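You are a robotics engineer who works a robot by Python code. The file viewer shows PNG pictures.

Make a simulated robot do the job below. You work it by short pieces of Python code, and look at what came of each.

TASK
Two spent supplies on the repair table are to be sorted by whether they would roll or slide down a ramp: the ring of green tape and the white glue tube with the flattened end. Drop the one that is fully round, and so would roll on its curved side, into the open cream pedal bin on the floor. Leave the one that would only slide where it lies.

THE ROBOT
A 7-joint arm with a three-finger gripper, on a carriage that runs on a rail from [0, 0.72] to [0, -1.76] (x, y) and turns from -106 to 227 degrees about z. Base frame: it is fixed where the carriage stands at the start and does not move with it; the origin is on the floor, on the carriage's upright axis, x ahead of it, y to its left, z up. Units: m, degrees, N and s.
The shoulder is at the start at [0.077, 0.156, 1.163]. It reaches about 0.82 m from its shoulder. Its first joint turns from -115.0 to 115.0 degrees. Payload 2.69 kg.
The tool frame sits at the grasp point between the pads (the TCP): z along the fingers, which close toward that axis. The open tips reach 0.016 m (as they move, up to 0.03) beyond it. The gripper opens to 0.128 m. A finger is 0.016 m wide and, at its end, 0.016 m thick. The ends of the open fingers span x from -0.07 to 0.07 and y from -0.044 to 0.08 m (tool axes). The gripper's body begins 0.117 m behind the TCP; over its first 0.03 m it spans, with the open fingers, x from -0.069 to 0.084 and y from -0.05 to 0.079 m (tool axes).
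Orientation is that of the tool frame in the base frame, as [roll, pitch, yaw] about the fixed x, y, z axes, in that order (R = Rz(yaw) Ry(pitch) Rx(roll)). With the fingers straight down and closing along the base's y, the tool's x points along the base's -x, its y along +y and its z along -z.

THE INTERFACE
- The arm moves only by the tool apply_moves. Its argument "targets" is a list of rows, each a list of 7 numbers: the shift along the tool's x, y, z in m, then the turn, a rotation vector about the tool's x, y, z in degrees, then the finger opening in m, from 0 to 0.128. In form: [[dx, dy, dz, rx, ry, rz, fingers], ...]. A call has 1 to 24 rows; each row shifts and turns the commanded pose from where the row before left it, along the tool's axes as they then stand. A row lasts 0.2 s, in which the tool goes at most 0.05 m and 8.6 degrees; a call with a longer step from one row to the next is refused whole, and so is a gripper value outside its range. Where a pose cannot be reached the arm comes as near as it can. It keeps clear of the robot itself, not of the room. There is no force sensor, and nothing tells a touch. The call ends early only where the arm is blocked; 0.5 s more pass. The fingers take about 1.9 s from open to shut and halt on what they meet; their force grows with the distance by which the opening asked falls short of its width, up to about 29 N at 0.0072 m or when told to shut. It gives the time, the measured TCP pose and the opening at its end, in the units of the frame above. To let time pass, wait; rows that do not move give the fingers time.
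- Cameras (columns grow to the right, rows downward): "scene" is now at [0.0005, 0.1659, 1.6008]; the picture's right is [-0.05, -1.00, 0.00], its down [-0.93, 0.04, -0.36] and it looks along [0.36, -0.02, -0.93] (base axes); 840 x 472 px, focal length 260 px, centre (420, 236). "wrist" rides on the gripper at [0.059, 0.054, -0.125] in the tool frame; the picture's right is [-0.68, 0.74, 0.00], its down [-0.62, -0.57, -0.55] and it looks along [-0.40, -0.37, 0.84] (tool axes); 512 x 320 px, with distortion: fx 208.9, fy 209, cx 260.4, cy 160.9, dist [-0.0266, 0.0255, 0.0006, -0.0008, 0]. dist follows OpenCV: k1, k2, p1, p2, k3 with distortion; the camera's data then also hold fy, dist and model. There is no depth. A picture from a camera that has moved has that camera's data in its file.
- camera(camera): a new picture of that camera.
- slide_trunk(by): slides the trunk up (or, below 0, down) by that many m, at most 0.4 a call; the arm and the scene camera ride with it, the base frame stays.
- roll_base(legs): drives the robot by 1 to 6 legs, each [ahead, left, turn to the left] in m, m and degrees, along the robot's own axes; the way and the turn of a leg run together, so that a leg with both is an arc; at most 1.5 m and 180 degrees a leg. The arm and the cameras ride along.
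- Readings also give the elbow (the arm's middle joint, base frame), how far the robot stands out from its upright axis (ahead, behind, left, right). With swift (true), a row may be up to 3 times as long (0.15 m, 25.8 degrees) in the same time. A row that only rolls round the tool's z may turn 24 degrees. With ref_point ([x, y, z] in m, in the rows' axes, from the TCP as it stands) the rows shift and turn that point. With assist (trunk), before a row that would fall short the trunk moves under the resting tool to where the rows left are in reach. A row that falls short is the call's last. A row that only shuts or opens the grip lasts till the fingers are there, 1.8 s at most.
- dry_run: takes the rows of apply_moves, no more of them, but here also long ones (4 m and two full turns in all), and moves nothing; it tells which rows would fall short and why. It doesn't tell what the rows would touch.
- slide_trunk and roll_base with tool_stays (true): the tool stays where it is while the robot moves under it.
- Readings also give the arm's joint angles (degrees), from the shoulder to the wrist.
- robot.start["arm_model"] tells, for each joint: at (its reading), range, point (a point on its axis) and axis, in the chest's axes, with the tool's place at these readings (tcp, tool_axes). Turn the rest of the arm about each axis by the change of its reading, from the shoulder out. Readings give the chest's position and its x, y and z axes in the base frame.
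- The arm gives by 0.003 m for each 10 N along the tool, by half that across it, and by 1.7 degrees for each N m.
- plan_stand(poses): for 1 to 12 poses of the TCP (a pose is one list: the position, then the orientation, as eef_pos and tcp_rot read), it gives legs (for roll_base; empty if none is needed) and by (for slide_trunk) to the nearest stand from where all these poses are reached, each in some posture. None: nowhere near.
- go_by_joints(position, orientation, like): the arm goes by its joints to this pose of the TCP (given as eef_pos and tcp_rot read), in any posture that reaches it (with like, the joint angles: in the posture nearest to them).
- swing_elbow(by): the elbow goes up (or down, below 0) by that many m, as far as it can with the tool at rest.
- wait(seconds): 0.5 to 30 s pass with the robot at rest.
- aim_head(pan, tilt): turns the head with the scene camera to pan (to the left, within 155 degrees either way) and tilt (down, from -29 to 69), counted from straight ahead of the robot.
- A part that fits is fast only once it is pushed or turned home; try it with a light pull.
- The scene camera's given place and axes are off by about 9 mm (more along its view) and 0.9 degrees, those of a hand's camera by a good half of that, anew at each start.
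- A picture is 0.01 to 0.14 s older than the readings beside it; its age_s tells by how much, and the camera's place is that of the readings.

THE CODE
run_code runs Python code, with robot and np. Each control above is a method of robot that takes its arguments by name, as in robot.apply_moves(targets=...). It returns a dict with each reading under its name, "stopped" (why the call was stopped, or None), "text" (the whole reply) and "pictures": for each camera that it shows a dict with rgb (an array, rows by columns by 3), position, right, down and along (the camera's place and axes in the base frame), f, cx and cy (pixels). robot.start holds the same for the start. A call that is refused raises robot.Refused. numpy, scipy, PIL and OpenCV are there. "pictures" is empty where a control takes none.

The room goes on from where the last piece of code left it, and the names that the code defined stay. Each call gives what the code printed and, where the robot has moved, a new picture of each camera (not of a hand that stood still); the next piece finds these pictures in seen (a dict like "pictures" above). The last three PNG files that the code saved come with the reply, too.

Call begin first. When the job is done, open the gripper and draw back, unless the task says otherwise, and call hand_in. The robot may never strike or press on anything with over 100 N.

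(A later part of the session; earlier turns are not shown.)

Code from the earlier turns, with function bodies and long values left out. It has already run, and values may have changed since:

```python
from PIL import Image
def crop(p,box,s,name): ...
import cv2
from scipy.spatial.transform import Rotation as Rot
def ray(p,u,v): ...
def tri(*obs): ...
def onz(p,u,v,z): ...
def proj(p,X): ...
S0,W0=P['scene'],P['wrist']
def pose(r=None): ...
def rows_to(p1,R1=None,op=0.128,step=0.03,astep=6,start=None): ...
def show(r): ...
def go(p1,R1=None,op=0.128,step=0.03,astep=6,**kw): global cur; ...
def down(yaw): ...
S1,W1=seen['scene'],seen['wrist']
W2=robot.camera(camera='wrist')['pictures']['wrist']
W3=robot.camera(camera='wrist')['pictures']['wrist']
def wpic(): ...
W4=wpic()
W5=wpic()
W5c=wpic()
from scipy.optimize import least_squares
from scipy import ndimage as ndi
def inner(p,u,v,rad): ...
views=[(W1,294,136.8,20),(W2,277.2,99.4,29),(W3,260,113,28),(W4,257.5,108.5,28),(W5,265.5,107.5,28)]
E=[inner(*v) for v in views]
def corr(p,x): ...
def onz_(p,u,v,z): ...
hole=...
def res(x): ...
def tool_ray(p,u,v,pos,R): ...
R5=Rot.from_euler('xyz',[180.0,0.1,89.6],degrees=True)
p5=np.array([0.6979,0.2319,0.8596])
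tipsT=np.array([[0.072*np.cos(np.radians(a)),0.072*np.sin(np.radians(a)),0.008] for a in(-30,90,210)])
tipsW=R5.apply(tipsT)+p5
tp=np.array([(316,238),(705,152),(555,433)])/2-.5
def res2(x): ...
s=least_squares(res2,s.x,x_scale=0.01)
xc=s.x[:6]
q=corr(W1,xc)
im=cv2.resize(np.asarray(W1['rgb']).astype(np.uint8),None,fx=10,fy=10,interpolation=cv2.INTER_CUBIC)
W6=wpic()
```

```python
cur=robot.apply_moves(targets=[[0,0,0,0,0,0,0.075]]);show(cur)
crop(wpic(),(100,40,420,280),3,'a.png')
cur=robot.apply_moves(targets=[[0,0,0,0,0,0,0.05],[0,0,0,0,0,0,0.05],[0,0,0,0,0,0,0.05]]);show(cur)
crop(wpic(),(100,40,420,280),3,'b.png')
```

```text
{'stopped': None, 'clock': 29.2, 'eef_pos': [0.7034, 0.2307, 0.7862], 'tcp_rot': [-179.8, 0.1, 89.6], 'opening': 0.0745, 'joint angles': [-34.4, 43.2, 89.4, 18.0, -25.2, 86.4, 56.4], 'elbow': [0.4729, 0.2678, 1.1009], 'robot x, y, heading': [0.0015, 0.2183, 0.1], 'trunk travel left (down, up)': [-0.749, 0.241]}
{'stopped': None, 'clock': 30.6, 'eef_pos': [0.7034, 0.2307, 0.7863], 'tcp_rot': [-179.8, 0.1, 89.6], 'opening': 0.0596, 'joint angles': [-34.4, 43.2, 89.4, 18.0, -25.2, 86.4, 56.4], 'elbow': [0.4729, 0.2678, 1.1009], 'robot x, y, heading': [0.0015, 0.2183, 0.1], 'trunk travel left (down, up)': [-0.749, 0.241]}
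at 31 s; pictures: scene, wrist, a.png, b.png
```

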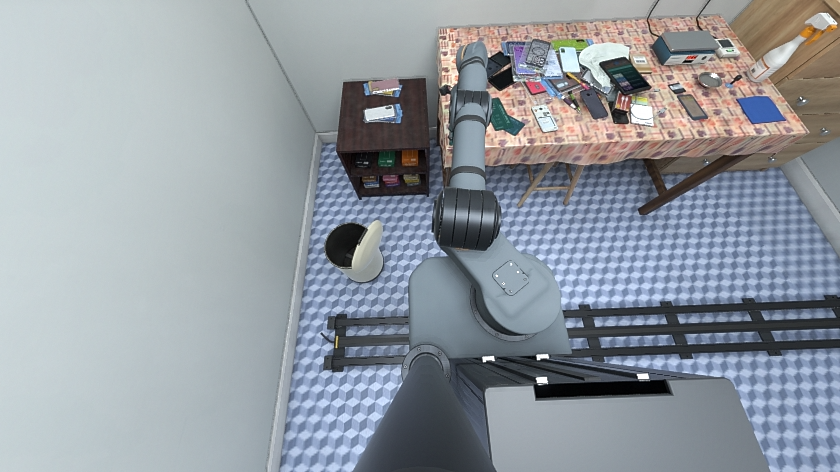

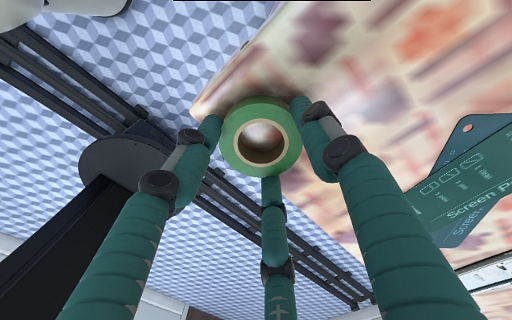

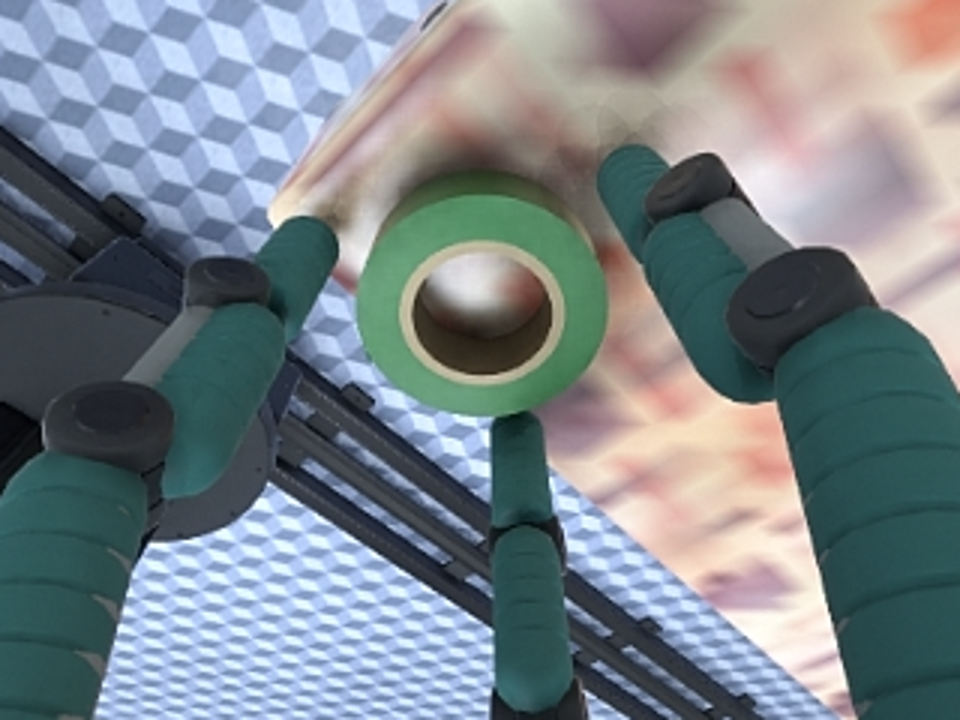

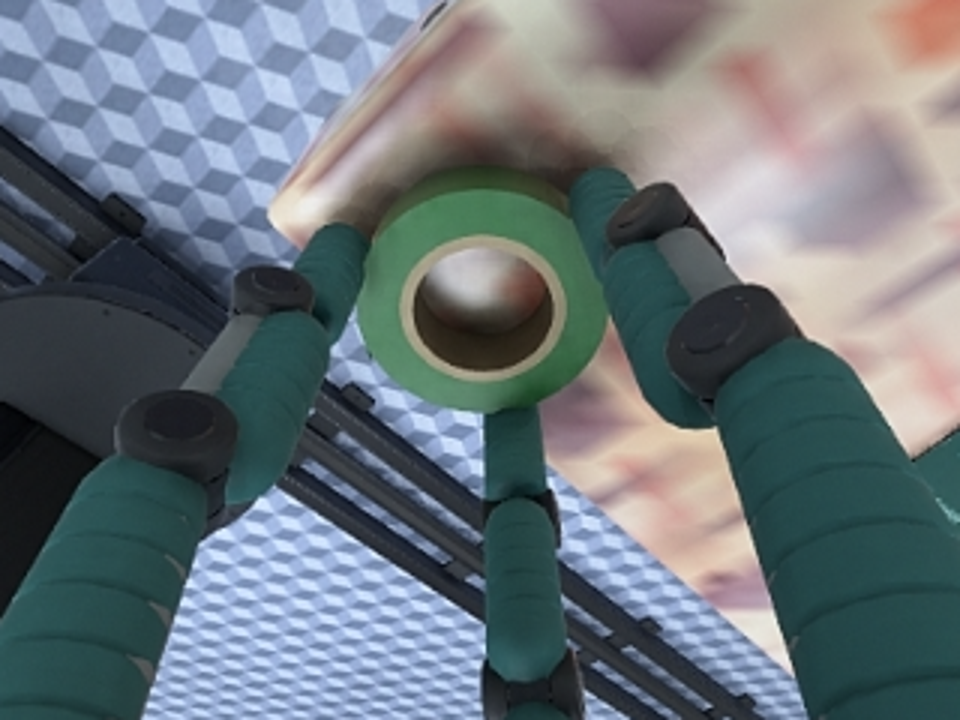

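```python
G=0.05
r=go([0.703,0.2307,0.84],None,op=G,step=0.012)
```

```text
{'stopped': None, 'clock': 32.1, 'eef_pos': [0.7031, 0.2292, 0.8394], 'tcp_rot': [-179.8, 0.1, 89.6], 'opening': 0.0596, 'joint angles': [-36.7, 46.1, 81.8, 20.6, -27.8, 92.8, 53.3], 'elbow': [0.4734, 0.2677, 1.1355], 'robot x, y, heading': [0.0015, 0.2183, 0.1], 'trunk travel left (down, up)': [-0.744, 0.246]}
at 32 s; pictures: scene, wrist
```

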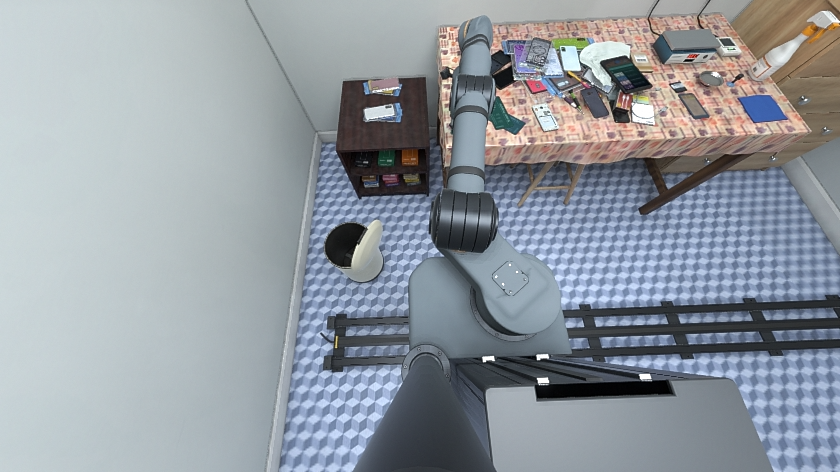

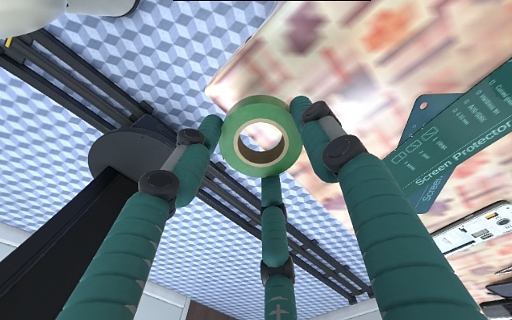

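```python
r=go([0.52,0.26,0.87],None,op=G,step=0.025)
S7=robot.camera(camera='scene')['pictures']['scene']
crop(S7,(305,205,405,295),8,'a.png')
for u,v in[(297,270),(283,400),(315,160)]: print('wall base',onz(S7,u,v,0))
print('shelf',onz(S7,359,197,0),onz(S7,429,195,0))
print({a:b for a,b in S7.items() if a!='rgb'})
```

```text
{'stopped': None, 'clock': 34.1, 'eef_pos': [0.5201, 0.2597, 0.8694], 'tcp_rot': [180.0, -0.1, 89.6], 'opening': 0.0596, 'joint angles': [-104.6, 117.5, 69.0, 41.0, -23.6, 83.0, 53.5], 'elbow': [0.2931, 0.311, 1.1968], 'robot x, y, heading': [0.0015, 0.2182, 0.1], 'trunk travel left (down, up)': [-0.744, 0.246]}
wall base [0.4139 1.1139 0.    ]
wall base [-0.2656  1.1009  0.    ]
wall base [1.2188 1.0852 0.    ]
shelf [0.9012 0.7584 0.    ] [0.8948 0.2854 0.    ]
{'position': array([1.2000e-03, 3.8770e-01, 1.5442e+00]), 'right': array([-0.0462, -0.9989,  0.    ]), 'down': array([-0.9312,  0.0431, -0.3619]), 'along': array([ 0.3615, -0.0167, -0.9322]), 'f': 260.5, 'cx': 420.0, 'cy': 236.0, 'age_s': 0.045}
at 34 s; pictures: scene, wrist, a.png
```

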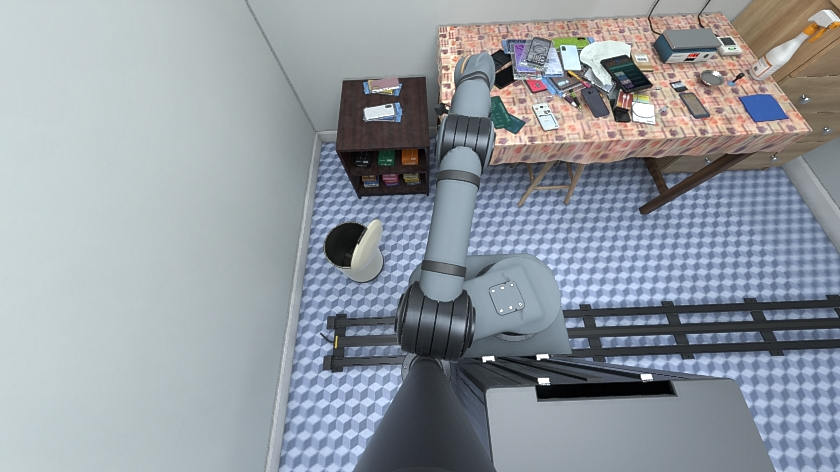

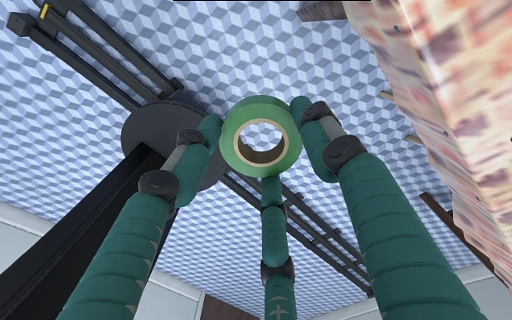

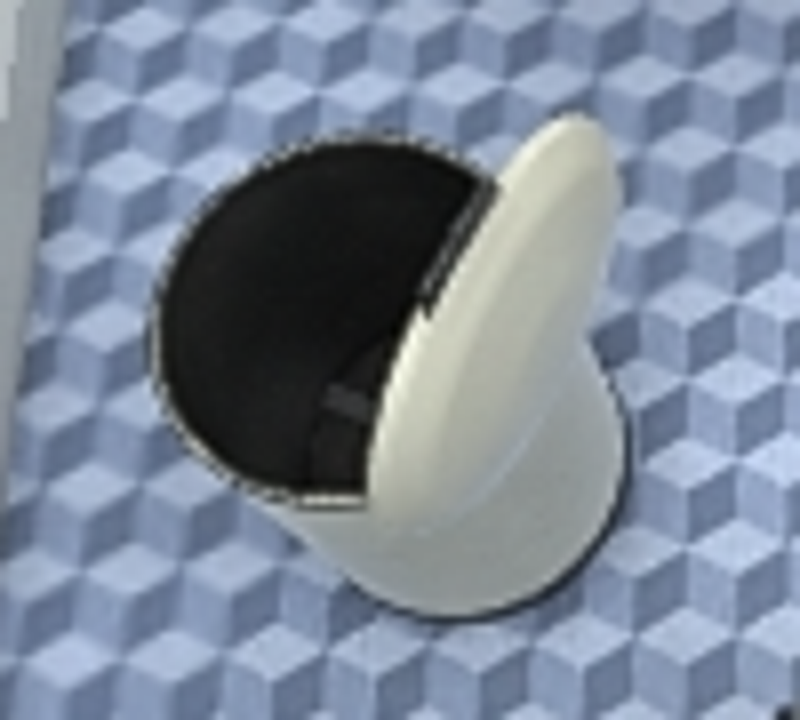

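```python
cur=robot.roll_base(legs=[[0,0.40,0]]);print(cur['text'])
S8=robot.camera(camera='scene')['pictures']['scene'];W8=wpic()
crop(S8,(360,190,480,300),8,'a.png');crop(W8,(0,0,512,320),2,'b.png')
```

```text
clock: 36.4
eef_pos: [0.5196, 0.6599, 0.8702]
tcp_rot: [180.0, 0.0, 89.4]
opening: 0.0596
joint angles: [-104.5, 117.3, 69.0, 40.9, -23.8, 83.1, 53.6]
elbow: [0.2938, 0.7093, 1.1974]
trunk travel left (down, up): [-0.743, 0.247]
robot x, y, heading: [0.0057, 0.6238, -0.2]
stands out: [0.599, 0.218, 0.309, 2.591]
chest position: [-0.0004, 0.6212, 1.1256]
chest axes: [[1.0, -0.0016, 0.0], [0.0016, 1.0, -0.0017], [0.0, 0.0017, 1.0]]
head pan, tilt: [-2.6, 68.8]
at 36 s; pictures: scene, wrist, a.png, b.png
```

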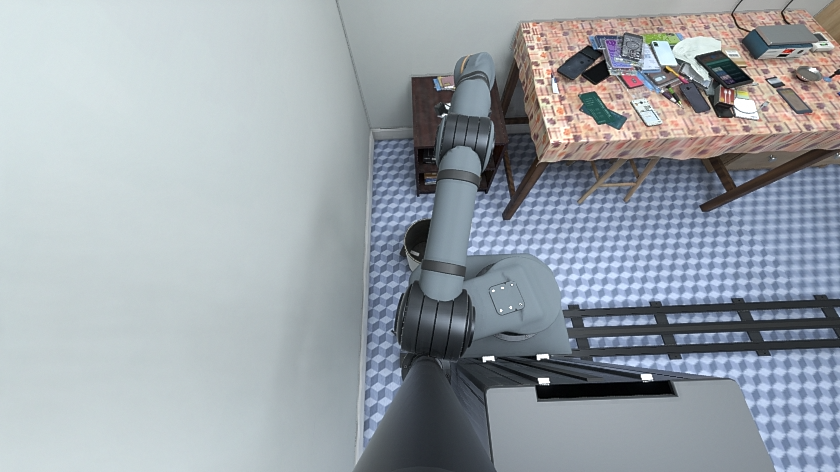

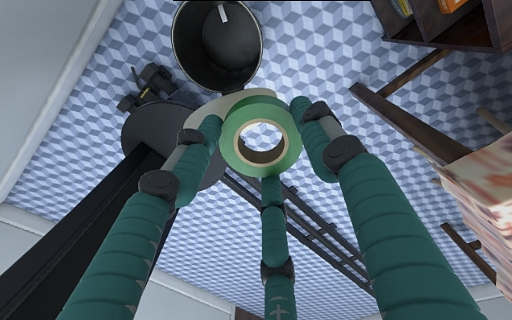

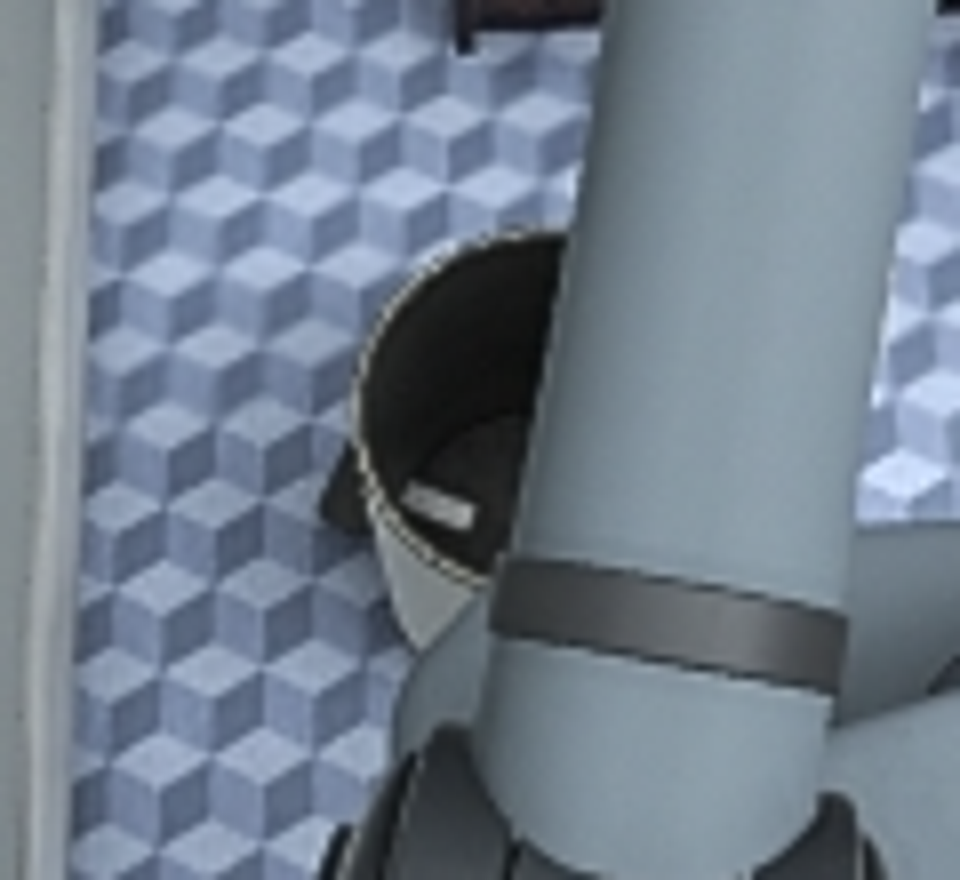

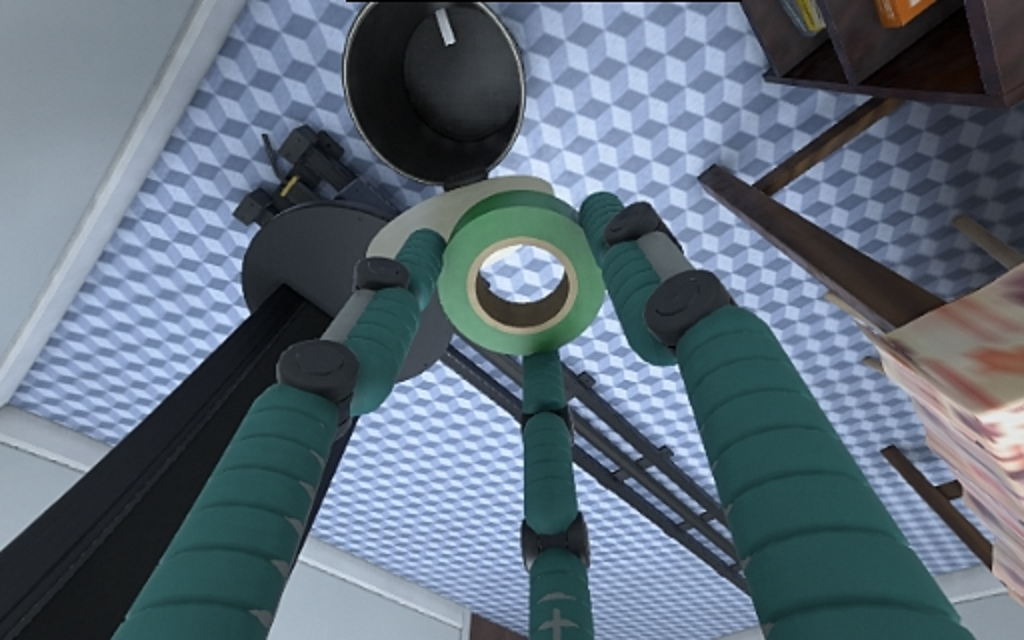

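```python
def cp(pts,x0,y0,s): return [(x0+u/s-.5,y0+v/s-.5) for u,v in pts]
rim={'W8':(corr(W8,xc),cp([(344,70),(352,30),(368,4),(352,112),(380,158),(420,182),(498,160),(520,125),(525,85),(517,48),(498,17)],0,0,2)),
 'S7':(S7,cp([(152,335),(175,250),(250,168),(360,131),(450,152),(180,425),(250,487),(330,505)],305,205,8)),
 'S1':(S1,cp([(118,350),(145,265),(220,185),(330,145),(150,440),(220,492)],270,210,8)),
 'S8':(S8,cp([(355,410),(380,325),(450,255),(540,228),(385,510),(470,582)],360,190,8))}
def rb(x,keys):
    return np.concatenate([[np.linalg.norm(onz_(rim[k][0],u,v,x[2])[:2]-x[:2])-x[3] for u,v in rim[k][1]] for k in keys])
for keys in(['S7','S1','S8'],['W8','S7','S1','S8']):
    b=least_squares(rb,[.45,.73,.3,.12],args=(keys,));print(keys,b.x.round(4),np.abs(b.fun).max())
for z in(.28,.3,.32):
    print(z,least_squares(lambda x:rb([x[0],x[1],z,x[2]],['W8']),[.45,.73,.12]).x.round(4))
print('lid top',tri((S1,270+338/8,210+265/8),(S7,305+460/8,205+248/8)))
print('hinge',onz(corr(W8,xc),233,91,b.x[2]))
```

```text
['S7', 'S1', 'S8'] [0.4525 0.7237 0.3166 0.1228] 0.002905316062304125
['W8', 'S7', 'S1', 'S8'] [0.4469 0.7351 0.3306 0.1183] 0.02328407798483674
0.28 [0.4385 0.7551 0.1344]
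0.3 [0.4422 0.7539 0.1307]
0.32 [0.4458 0.7527 0.1269]
lid top (array([0.3891, 0.6003, 0.5715]), [0.0001, 0.0001])
hinge [0.3902 0.6383 0.3306]
at 36 s; pictures: none, as the robot has not moved
```

```python
print(robot.dry_run(targets=rows_to([0.46,0.77,0.87],down(90),op=G))['text'])
r=go([0.46,0.77,0.87],down(90),op=G,step=0.025)
W9=wpic()
cur=robot.slide_trunk(by=-0.2);show(cur)
W10=wpic()
crop(W9,(120,0,400,200),4,'a.png');crop(W10,(120,0,400,200),4,'b.png')
```

```text
every row is in reach
{'stopped': None, 'clock': 39.4, 'eef_pos': [0.4608, 0.7686, 0.8704], 'tcp_rot': [-179.8, -0.1, 90.1], 'opening': 0.0596, 'joint angles': [-90.7, 91.9, 48.2, 95.7, -10.8, 42.2, 77.7], 'elbow': [0.2963, 0.7748, 1.3184], 'robot x, y, heading': [0.0057, 0.6237, -0.2], 'trunk travel left (down, up)': [-0.743, 0.247]}
{'stopped': None, 'clock': 42.4, 'eef_pos': [0.4608, 0.7677, 0.67], 'tcp_rot': [-179.8, -0.1, 90.1], 'opening': 0.0596, 'joint angles': [-90.8, 92.0, 48.6, 95.3, -10.8, 42.2, 77.7], 'elbow': [0.2948, 0.7714, 1.1184], 'robot x, y, heading': [0.0057, 0.6237, -0.2], 'trunk travel left (down, up)': [-0.57, 0.42]}
at 42 s; pictures: scene, wrist, a.png, b.png
```

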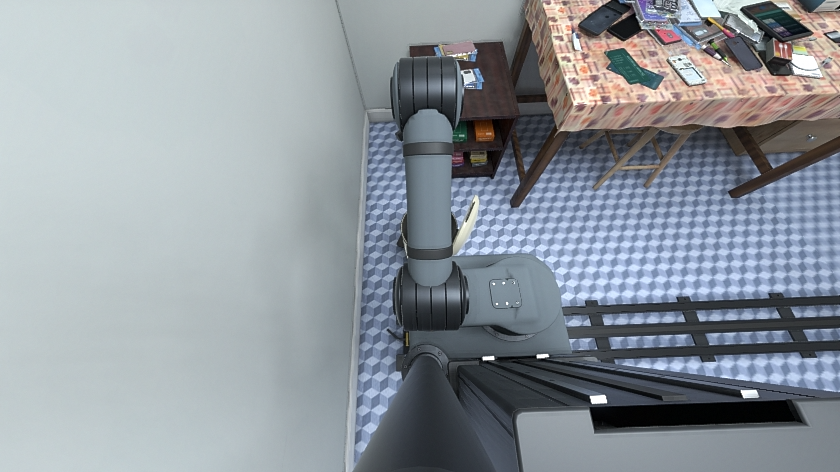

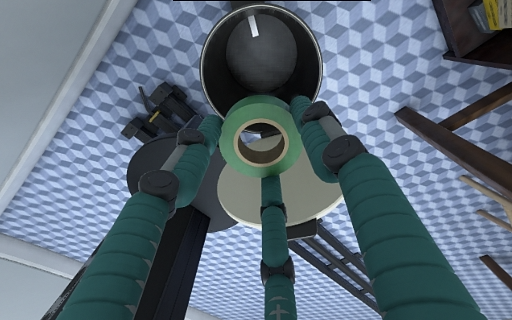

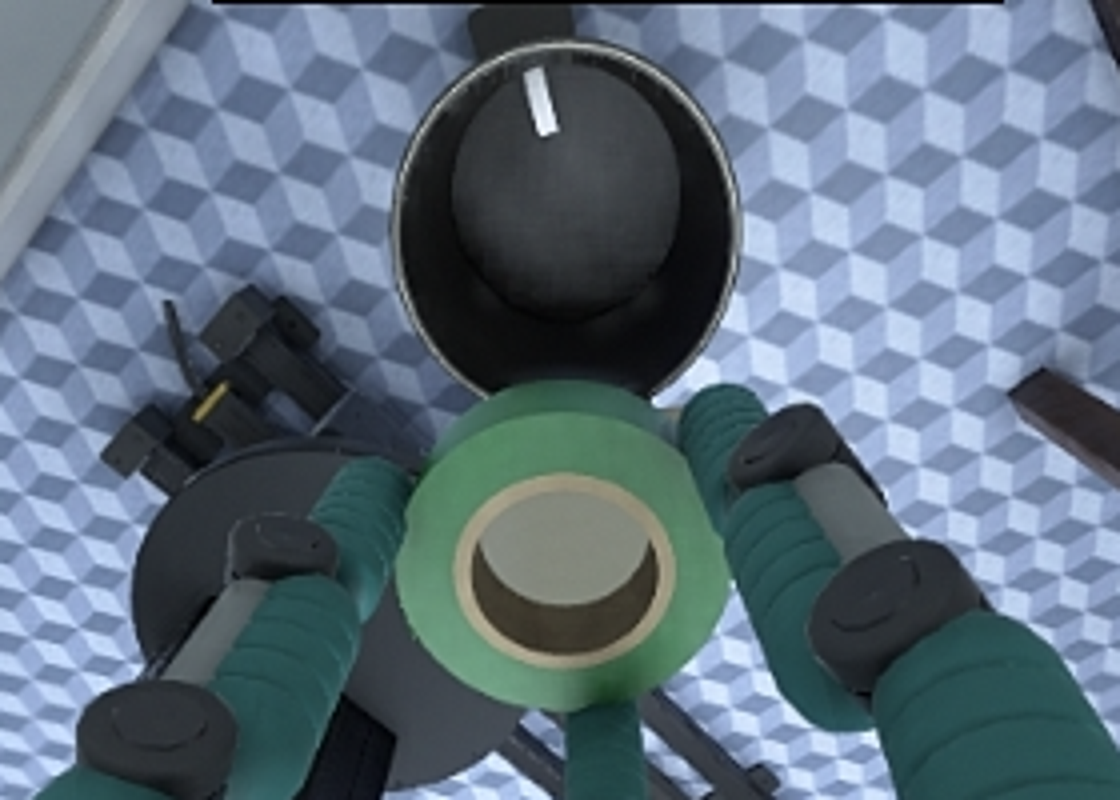

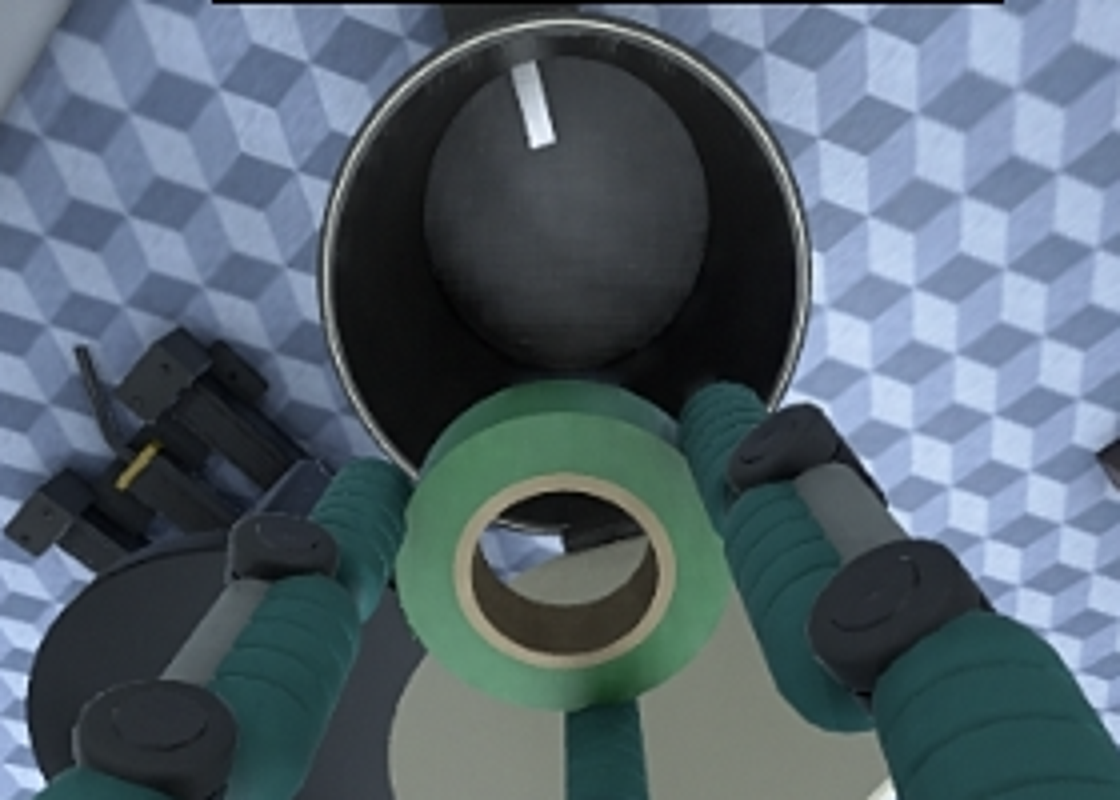

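```python
rim['W9']=(corr(W9,xc),cp([(394,240),(410,152),(470,75),(565,43),(660,75),(722,150),(739,230),(718,320),(670,382),(420,332),(470,388)],120,0,4))
rim['W10']=(corr(W10,xc),cp([(325,290),(350,165),(440,60),(565,21),(690,60),(775,155),(805,270),(785,385),(355,405),(405,468)],120,0,4))
b=least_squares(rb,[.45,.73,.3,.12],args=(['W8','W9','W10'],));print(b.x.round(4),np.abs(b.fun).max())
q=corr(W10,xc)
print('lid handle',onz(q,301,230,0.575),'hinge',onz(q,270,134,b.x[2]))
for z in (.45,.5,.55): print('lid edge',onz(q,218,185,z),onz(q,340,195,z))
print(robot.dry_run(targets=rows_to([0.46,0.77,0.34],down(90),op=G))['text'])
```

```text
[0.4484 0.7504 0.3431 0.1222] 0.003392265413834597
lid handle [0.3732 0.5723 0.575 ] hinge [0.3793 0.6423 0.3431]
lid edge [0.2501 0.6686 0.45  ] [0.4282 0.4674 0.45  ]
lid edge [0.2884 0.6911 0.5   ] [0.4405 0.5192 0.5   ]
lid edge [0.3267 0.7135 0.55  ] [0.4527 0.5711 0.55  ]
every row is in reach
at 42 s; pictures: scene, wrist
```

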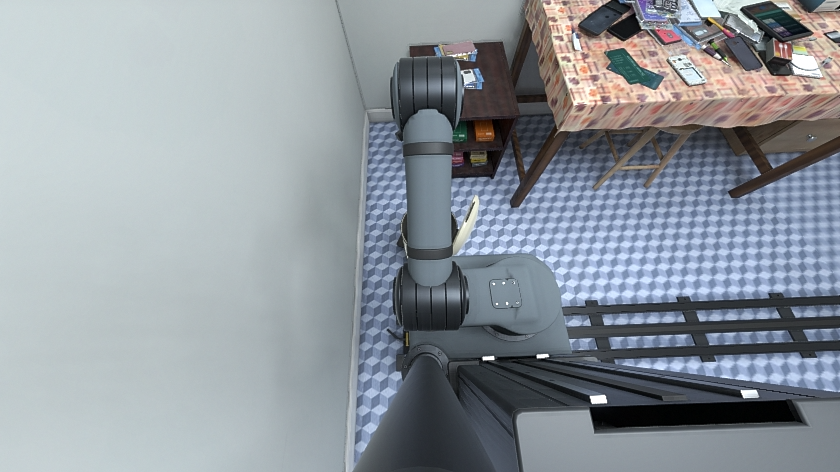

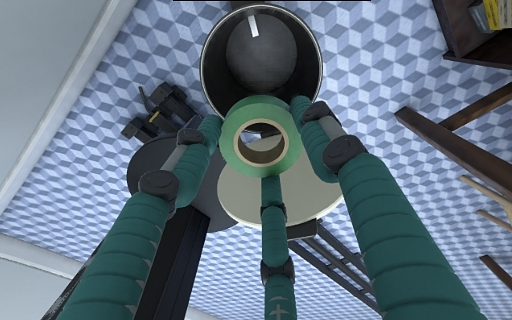

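```python
cur=robot.slide_trunk(by=-0.1);show(cur)
r=go([0.458,0.766,0.49],down(90),op=G,step=0.02)
W11=wpic();q=corr(W11,xc)
def overlay(W,name,s=2):
    q=corr(W,xc)
    im=cv2.resize(np.asarray(W['rgb']).astype(np.uint8),None,fx=s,fy=s,interpolation=cv2.INTER_CUBIC)
    c=proj(q,[[b.x[0]+b.x[3]*np.cos(t),b.x[1]+b.x[3]*np.sin(t),b.x[2]] for t in np.linspace(0,6.283,60)])
    cv2.polylines(im,[((c+.5)*s).astype(np.int32)],True,(255,0,0),1)
    Image.fromarray(im).save(name)
overlay(W11,'a.png')
```

```text
{'stopped': None, 'clock': 44.1, 'eef_pos': [0.4606, 0.7677, 0.57], 'tcp_rot': [-179.8, -0.1, 90.1], 'opening': 0.0596, 'joint angles': [-90.7, 92.0, 48.4, 95.5, -10.8, 42.2, 77.7], 'elbow': [0.2951, 0.7704, 1.0182], 'robot x, y, heading': [0.0057, 0.6237, -0.2], 'trunk travel left (down, up)': [-0.47, 0.52]}
{'stopped': None, 'clock': 45.6, 'eef_pos': [0.4586, 0.7664, 0.4904], 'tcp_rot': [179.6, 0.0, 90.0], 'opening': 0.0596, 'joint angles': [-91.0, 92.5, 60.3, 93.8, -7.3, 29.6, 80.7], 'elbow': [0.3244, 0.7697, 0.9657], 'robot x, y, heading': [0.0057, 0.6237, -0.2], 'trunk travel left (down, up)': [-0.47, 0.52]}
at 46 s; pictures: scene, wrist, a.png
```

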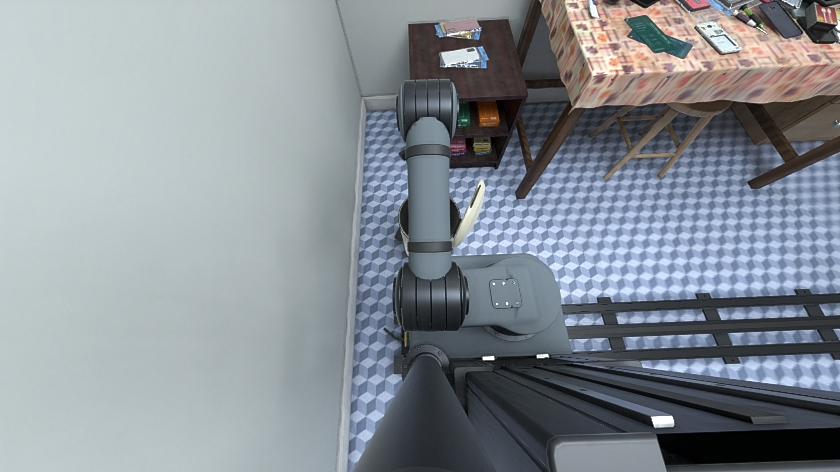

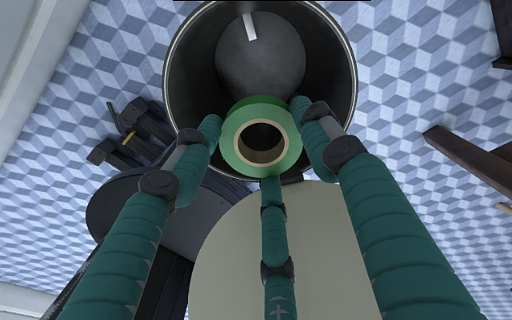

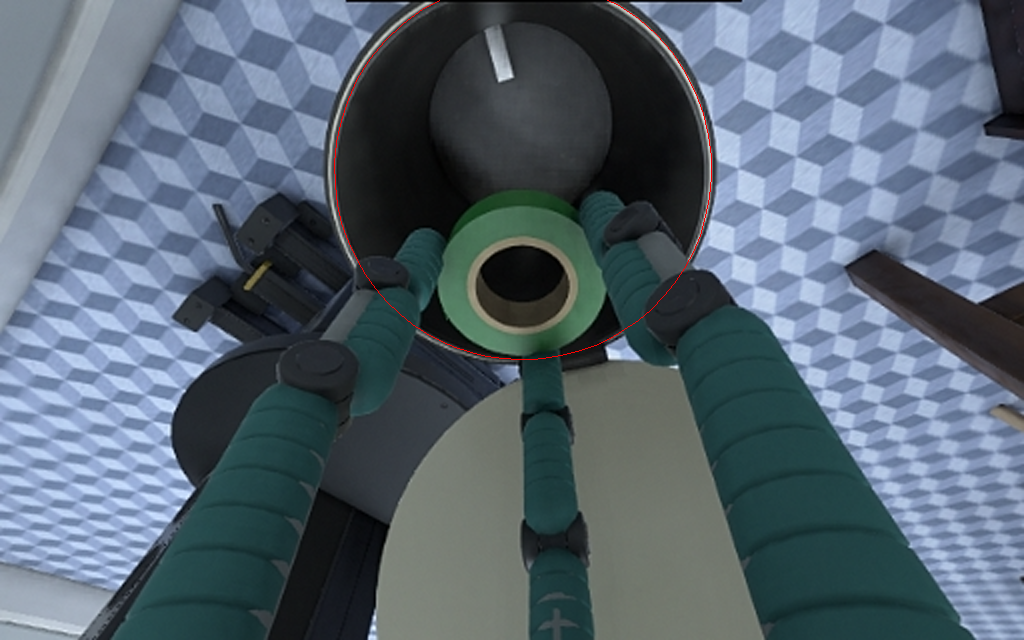

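```python
r=go([0.457,0.764,0.335],down(90),op=G,step=0.015)
overlay(wpic(),'a.png')
```

```text
{'stopped': None, 'clock': 48.2, 'eef_pos': [0.4559, 0.7638, 0.3359], 'tcp_rot': [-179.9, 0.0, 90.0], 'opening': 0.0596, 'joint angles': [-85.9, 87.7, 83.5, 81.1, -4.5, 17.9, 83.6], 'elbow': [0.3612, 0.7675, 0.8318], 'robot x, y, heading': [0.0057, 0.6237, -0.2], 'trunk travel left (down, up)': [-0.47, 0.52]}
at 48 s; pictures: scene, wrist, a.png
```

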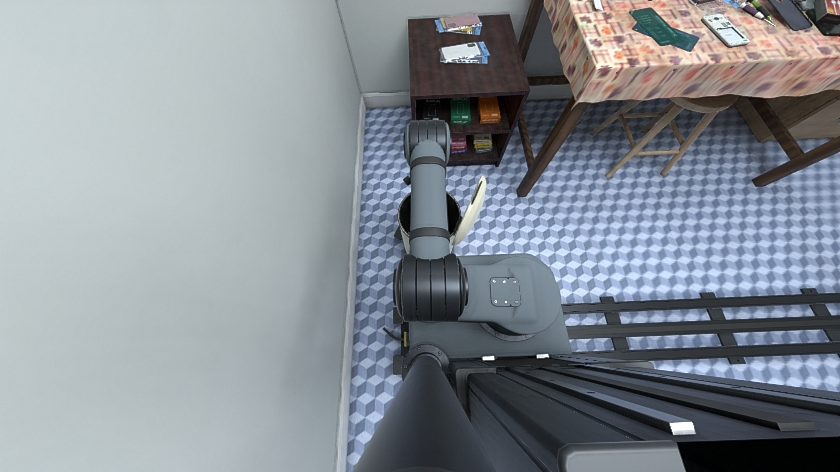

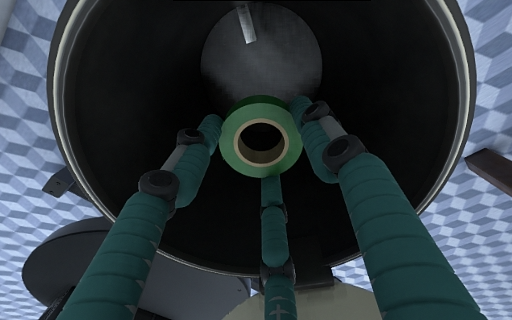

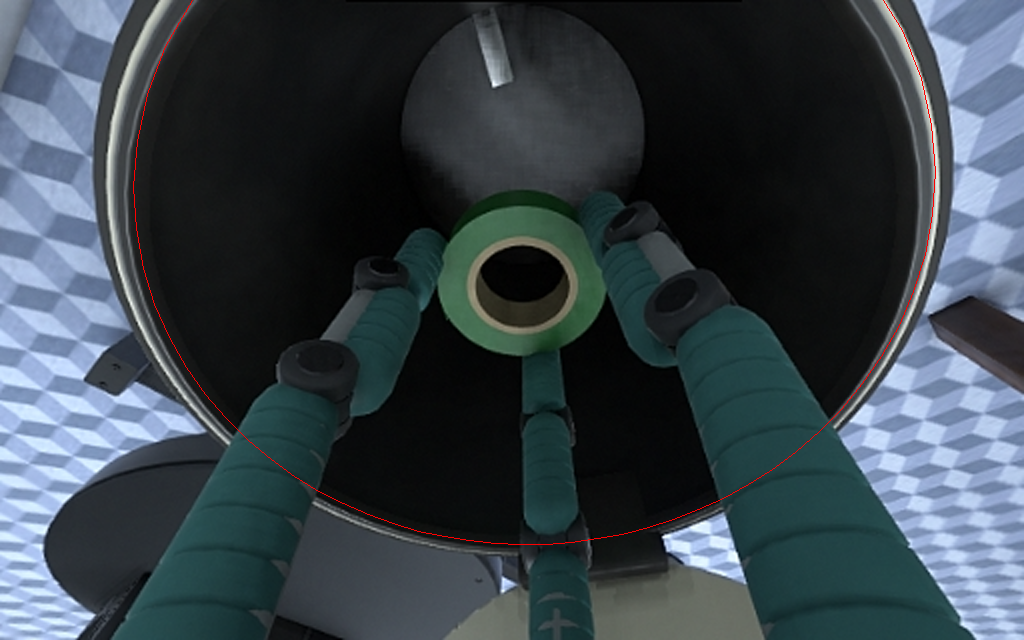

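```python
cur=robot.apply_moves(targets=[[0,0,0,0,0,0,0.09],[0,0,0,0,0,0,0.09]]);show(cur)
cur=robot.wait(seconds=2)
crop(wpic(),(160,0,360,160),5,'a.png')
```

```text
{'stopped': None, 'clock': 49.2, 'eef_pos': [0.4551, 0.7641, 0.334], 'tcp_rot': [-179.9, 0.0, 90.0], 'opening': 0.0894, 'joint angles': [-85.9, 87.7, 83.6, 81.0, -4.4, 17.8, 83.6], 'elbow': [0.3597, 0.7671, 0.8331], 'robot x, y, heading': [0.0057, 0.6237, -0.2], 'trunk travel left (down, up)': [-0.451, 0.539]}
at 51 s; pictures: scene, wrist, a.png
```

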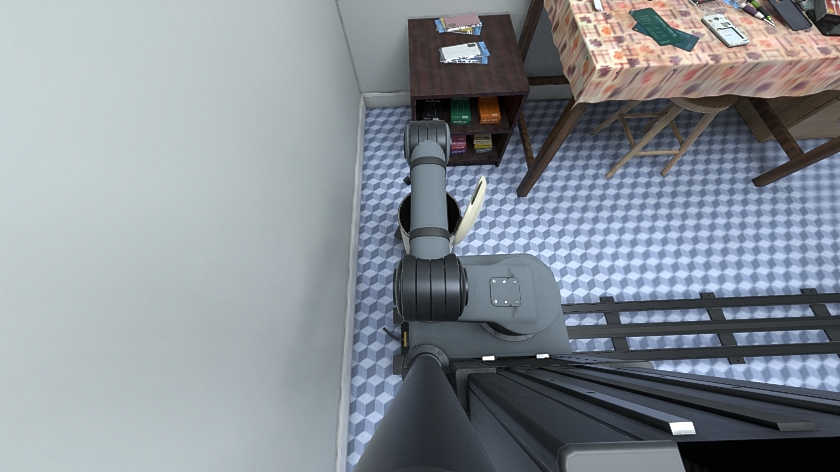

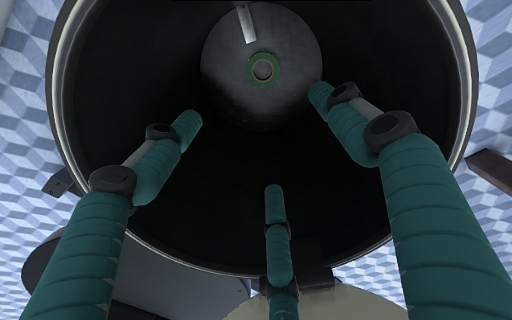

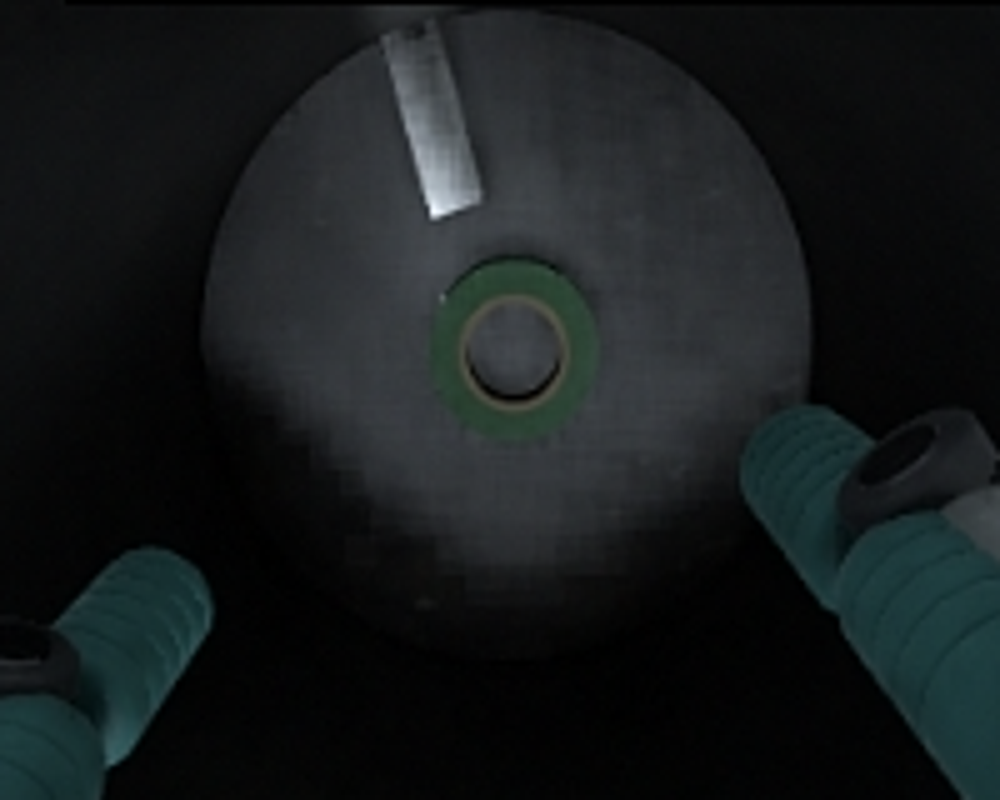

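```python
r=go([0.458,0.766,0.56],down(90),op=0.09,step=0.02)
cur=robot.slide_trunk(by=0.36);show(cur)
cur=robot.apply_moves(targets=[[0,0,0,0,0,0,0.128]]);show(cur)
crop(wpic(),(160,0,360,160),5,'a.png')
```

```text
{'stopped': None, 'clock': 54.0, 'eef_pos': [0.4578, 0.7674, 0.5611], 'tcp_rot': [-180.0, 0.0, 90.0], 'opening': 0.0894, 'joint angles': [-86.9, 88.4, 45.0, 100.0, -10.5, 40.6, 78.0], 'elbow': [0.2984, 0.7719, 1.0128], 'robot x, y, heading': [0.0057, 0.6237, -0.2], 'trunk travel left (down, up)': [-0.459, 0.531]}
{'stopped': None, 'clock': 59.1, 'eef_pos': [0.4604, 0.7668, 0.9213], 'tcp_rot': [-179.9, 0.0, 90.0], 'opening': 0.0894, 'joint angles': [-86.5, 88.0, 44.6, 100.2, -10.5, 40.9, 77.9], 'elbow': [0.2981, 0.7742, 1.3694], 'robot x, y, heading': [0.0057, 0.6237, -0.2], 'trunk travel left (down, up)': [-0.811, 0.179]}
{'stopped': None, 'clock': 60.1, 'eef_pos': [0.4605, 0.7669, 0.9211], 'tcp_rot': [-179.9, 0.0, 90.0], 'opening': 0.1279, 'joint angles': [-86.6, 88.0, 44.6, 100.2, -10.5, 40.9, 77.9], 'elbow': [0.2981, 0.7742, 1.3694], 'robot x, y, heading': [0.0057, 0.6237, -0.2], 'trunk travel left (down, up)': [-0.811, 0.179]}
at 60 s; pictures: scene, wrist, a.png
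```

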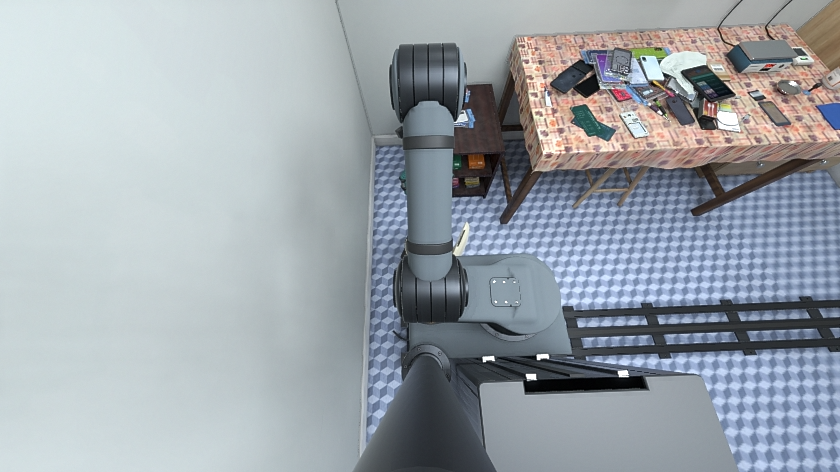

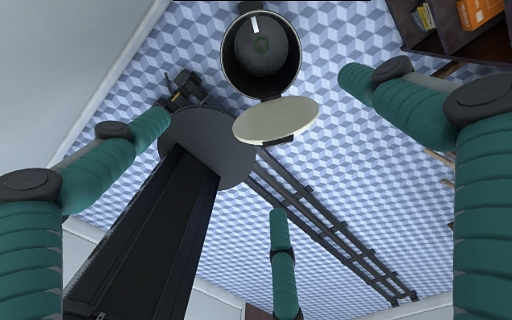

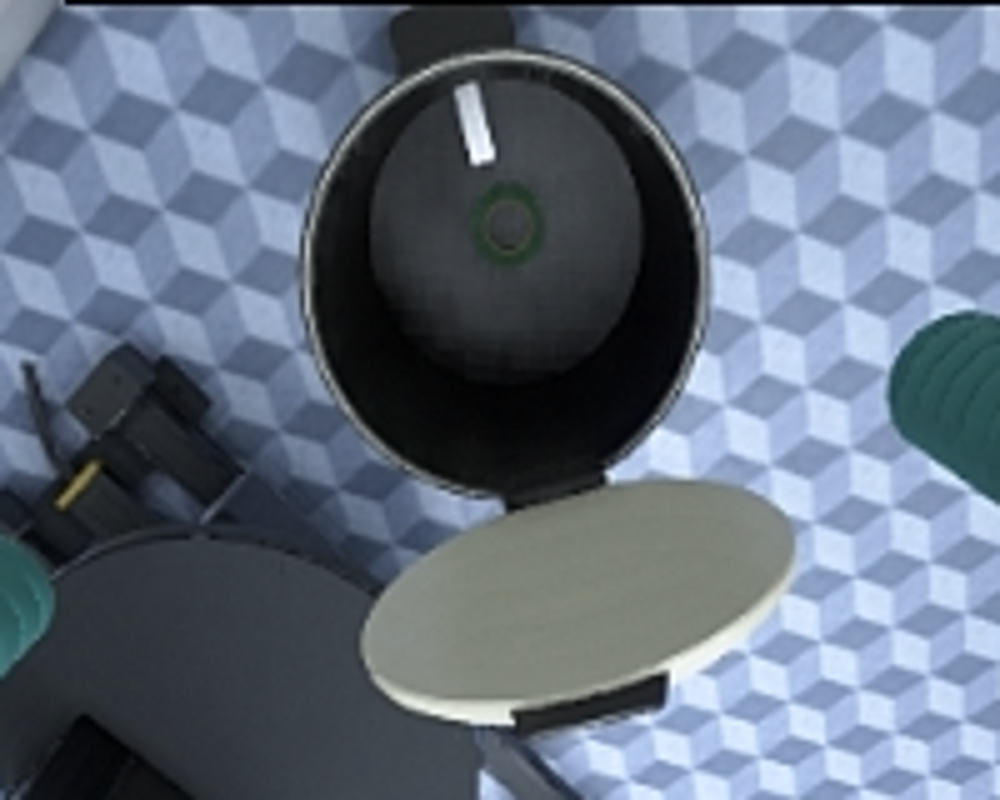

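```python
SF=seen['scene']
print('tube start',onz(S0,407.2,104,0.76),'now',onz(SF,548,99,0.76))
crop(SF,(500,20,700,190),5,'a.png')
```

```text
tube start [0.9398 0.1777 0.76  ] now [0.9492 0.1776 0.76  ]
at 60 s; pictures: a.png
```

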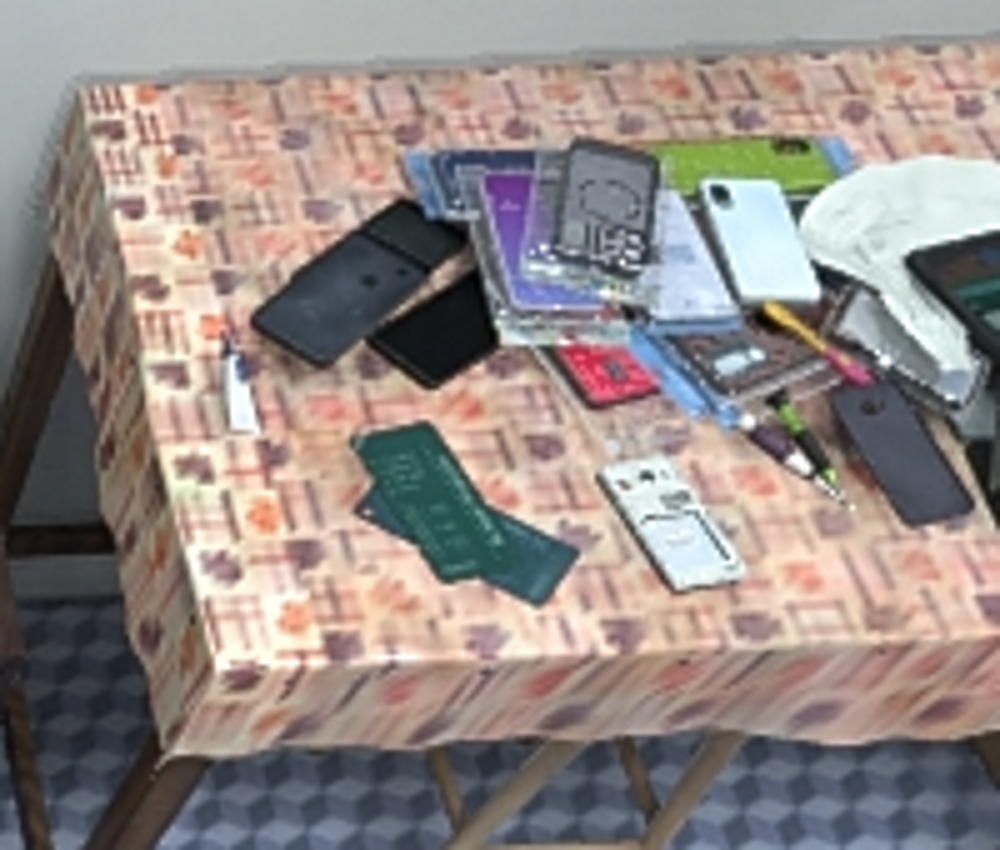

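Request:
hand_in()

```text
Handed in.
```

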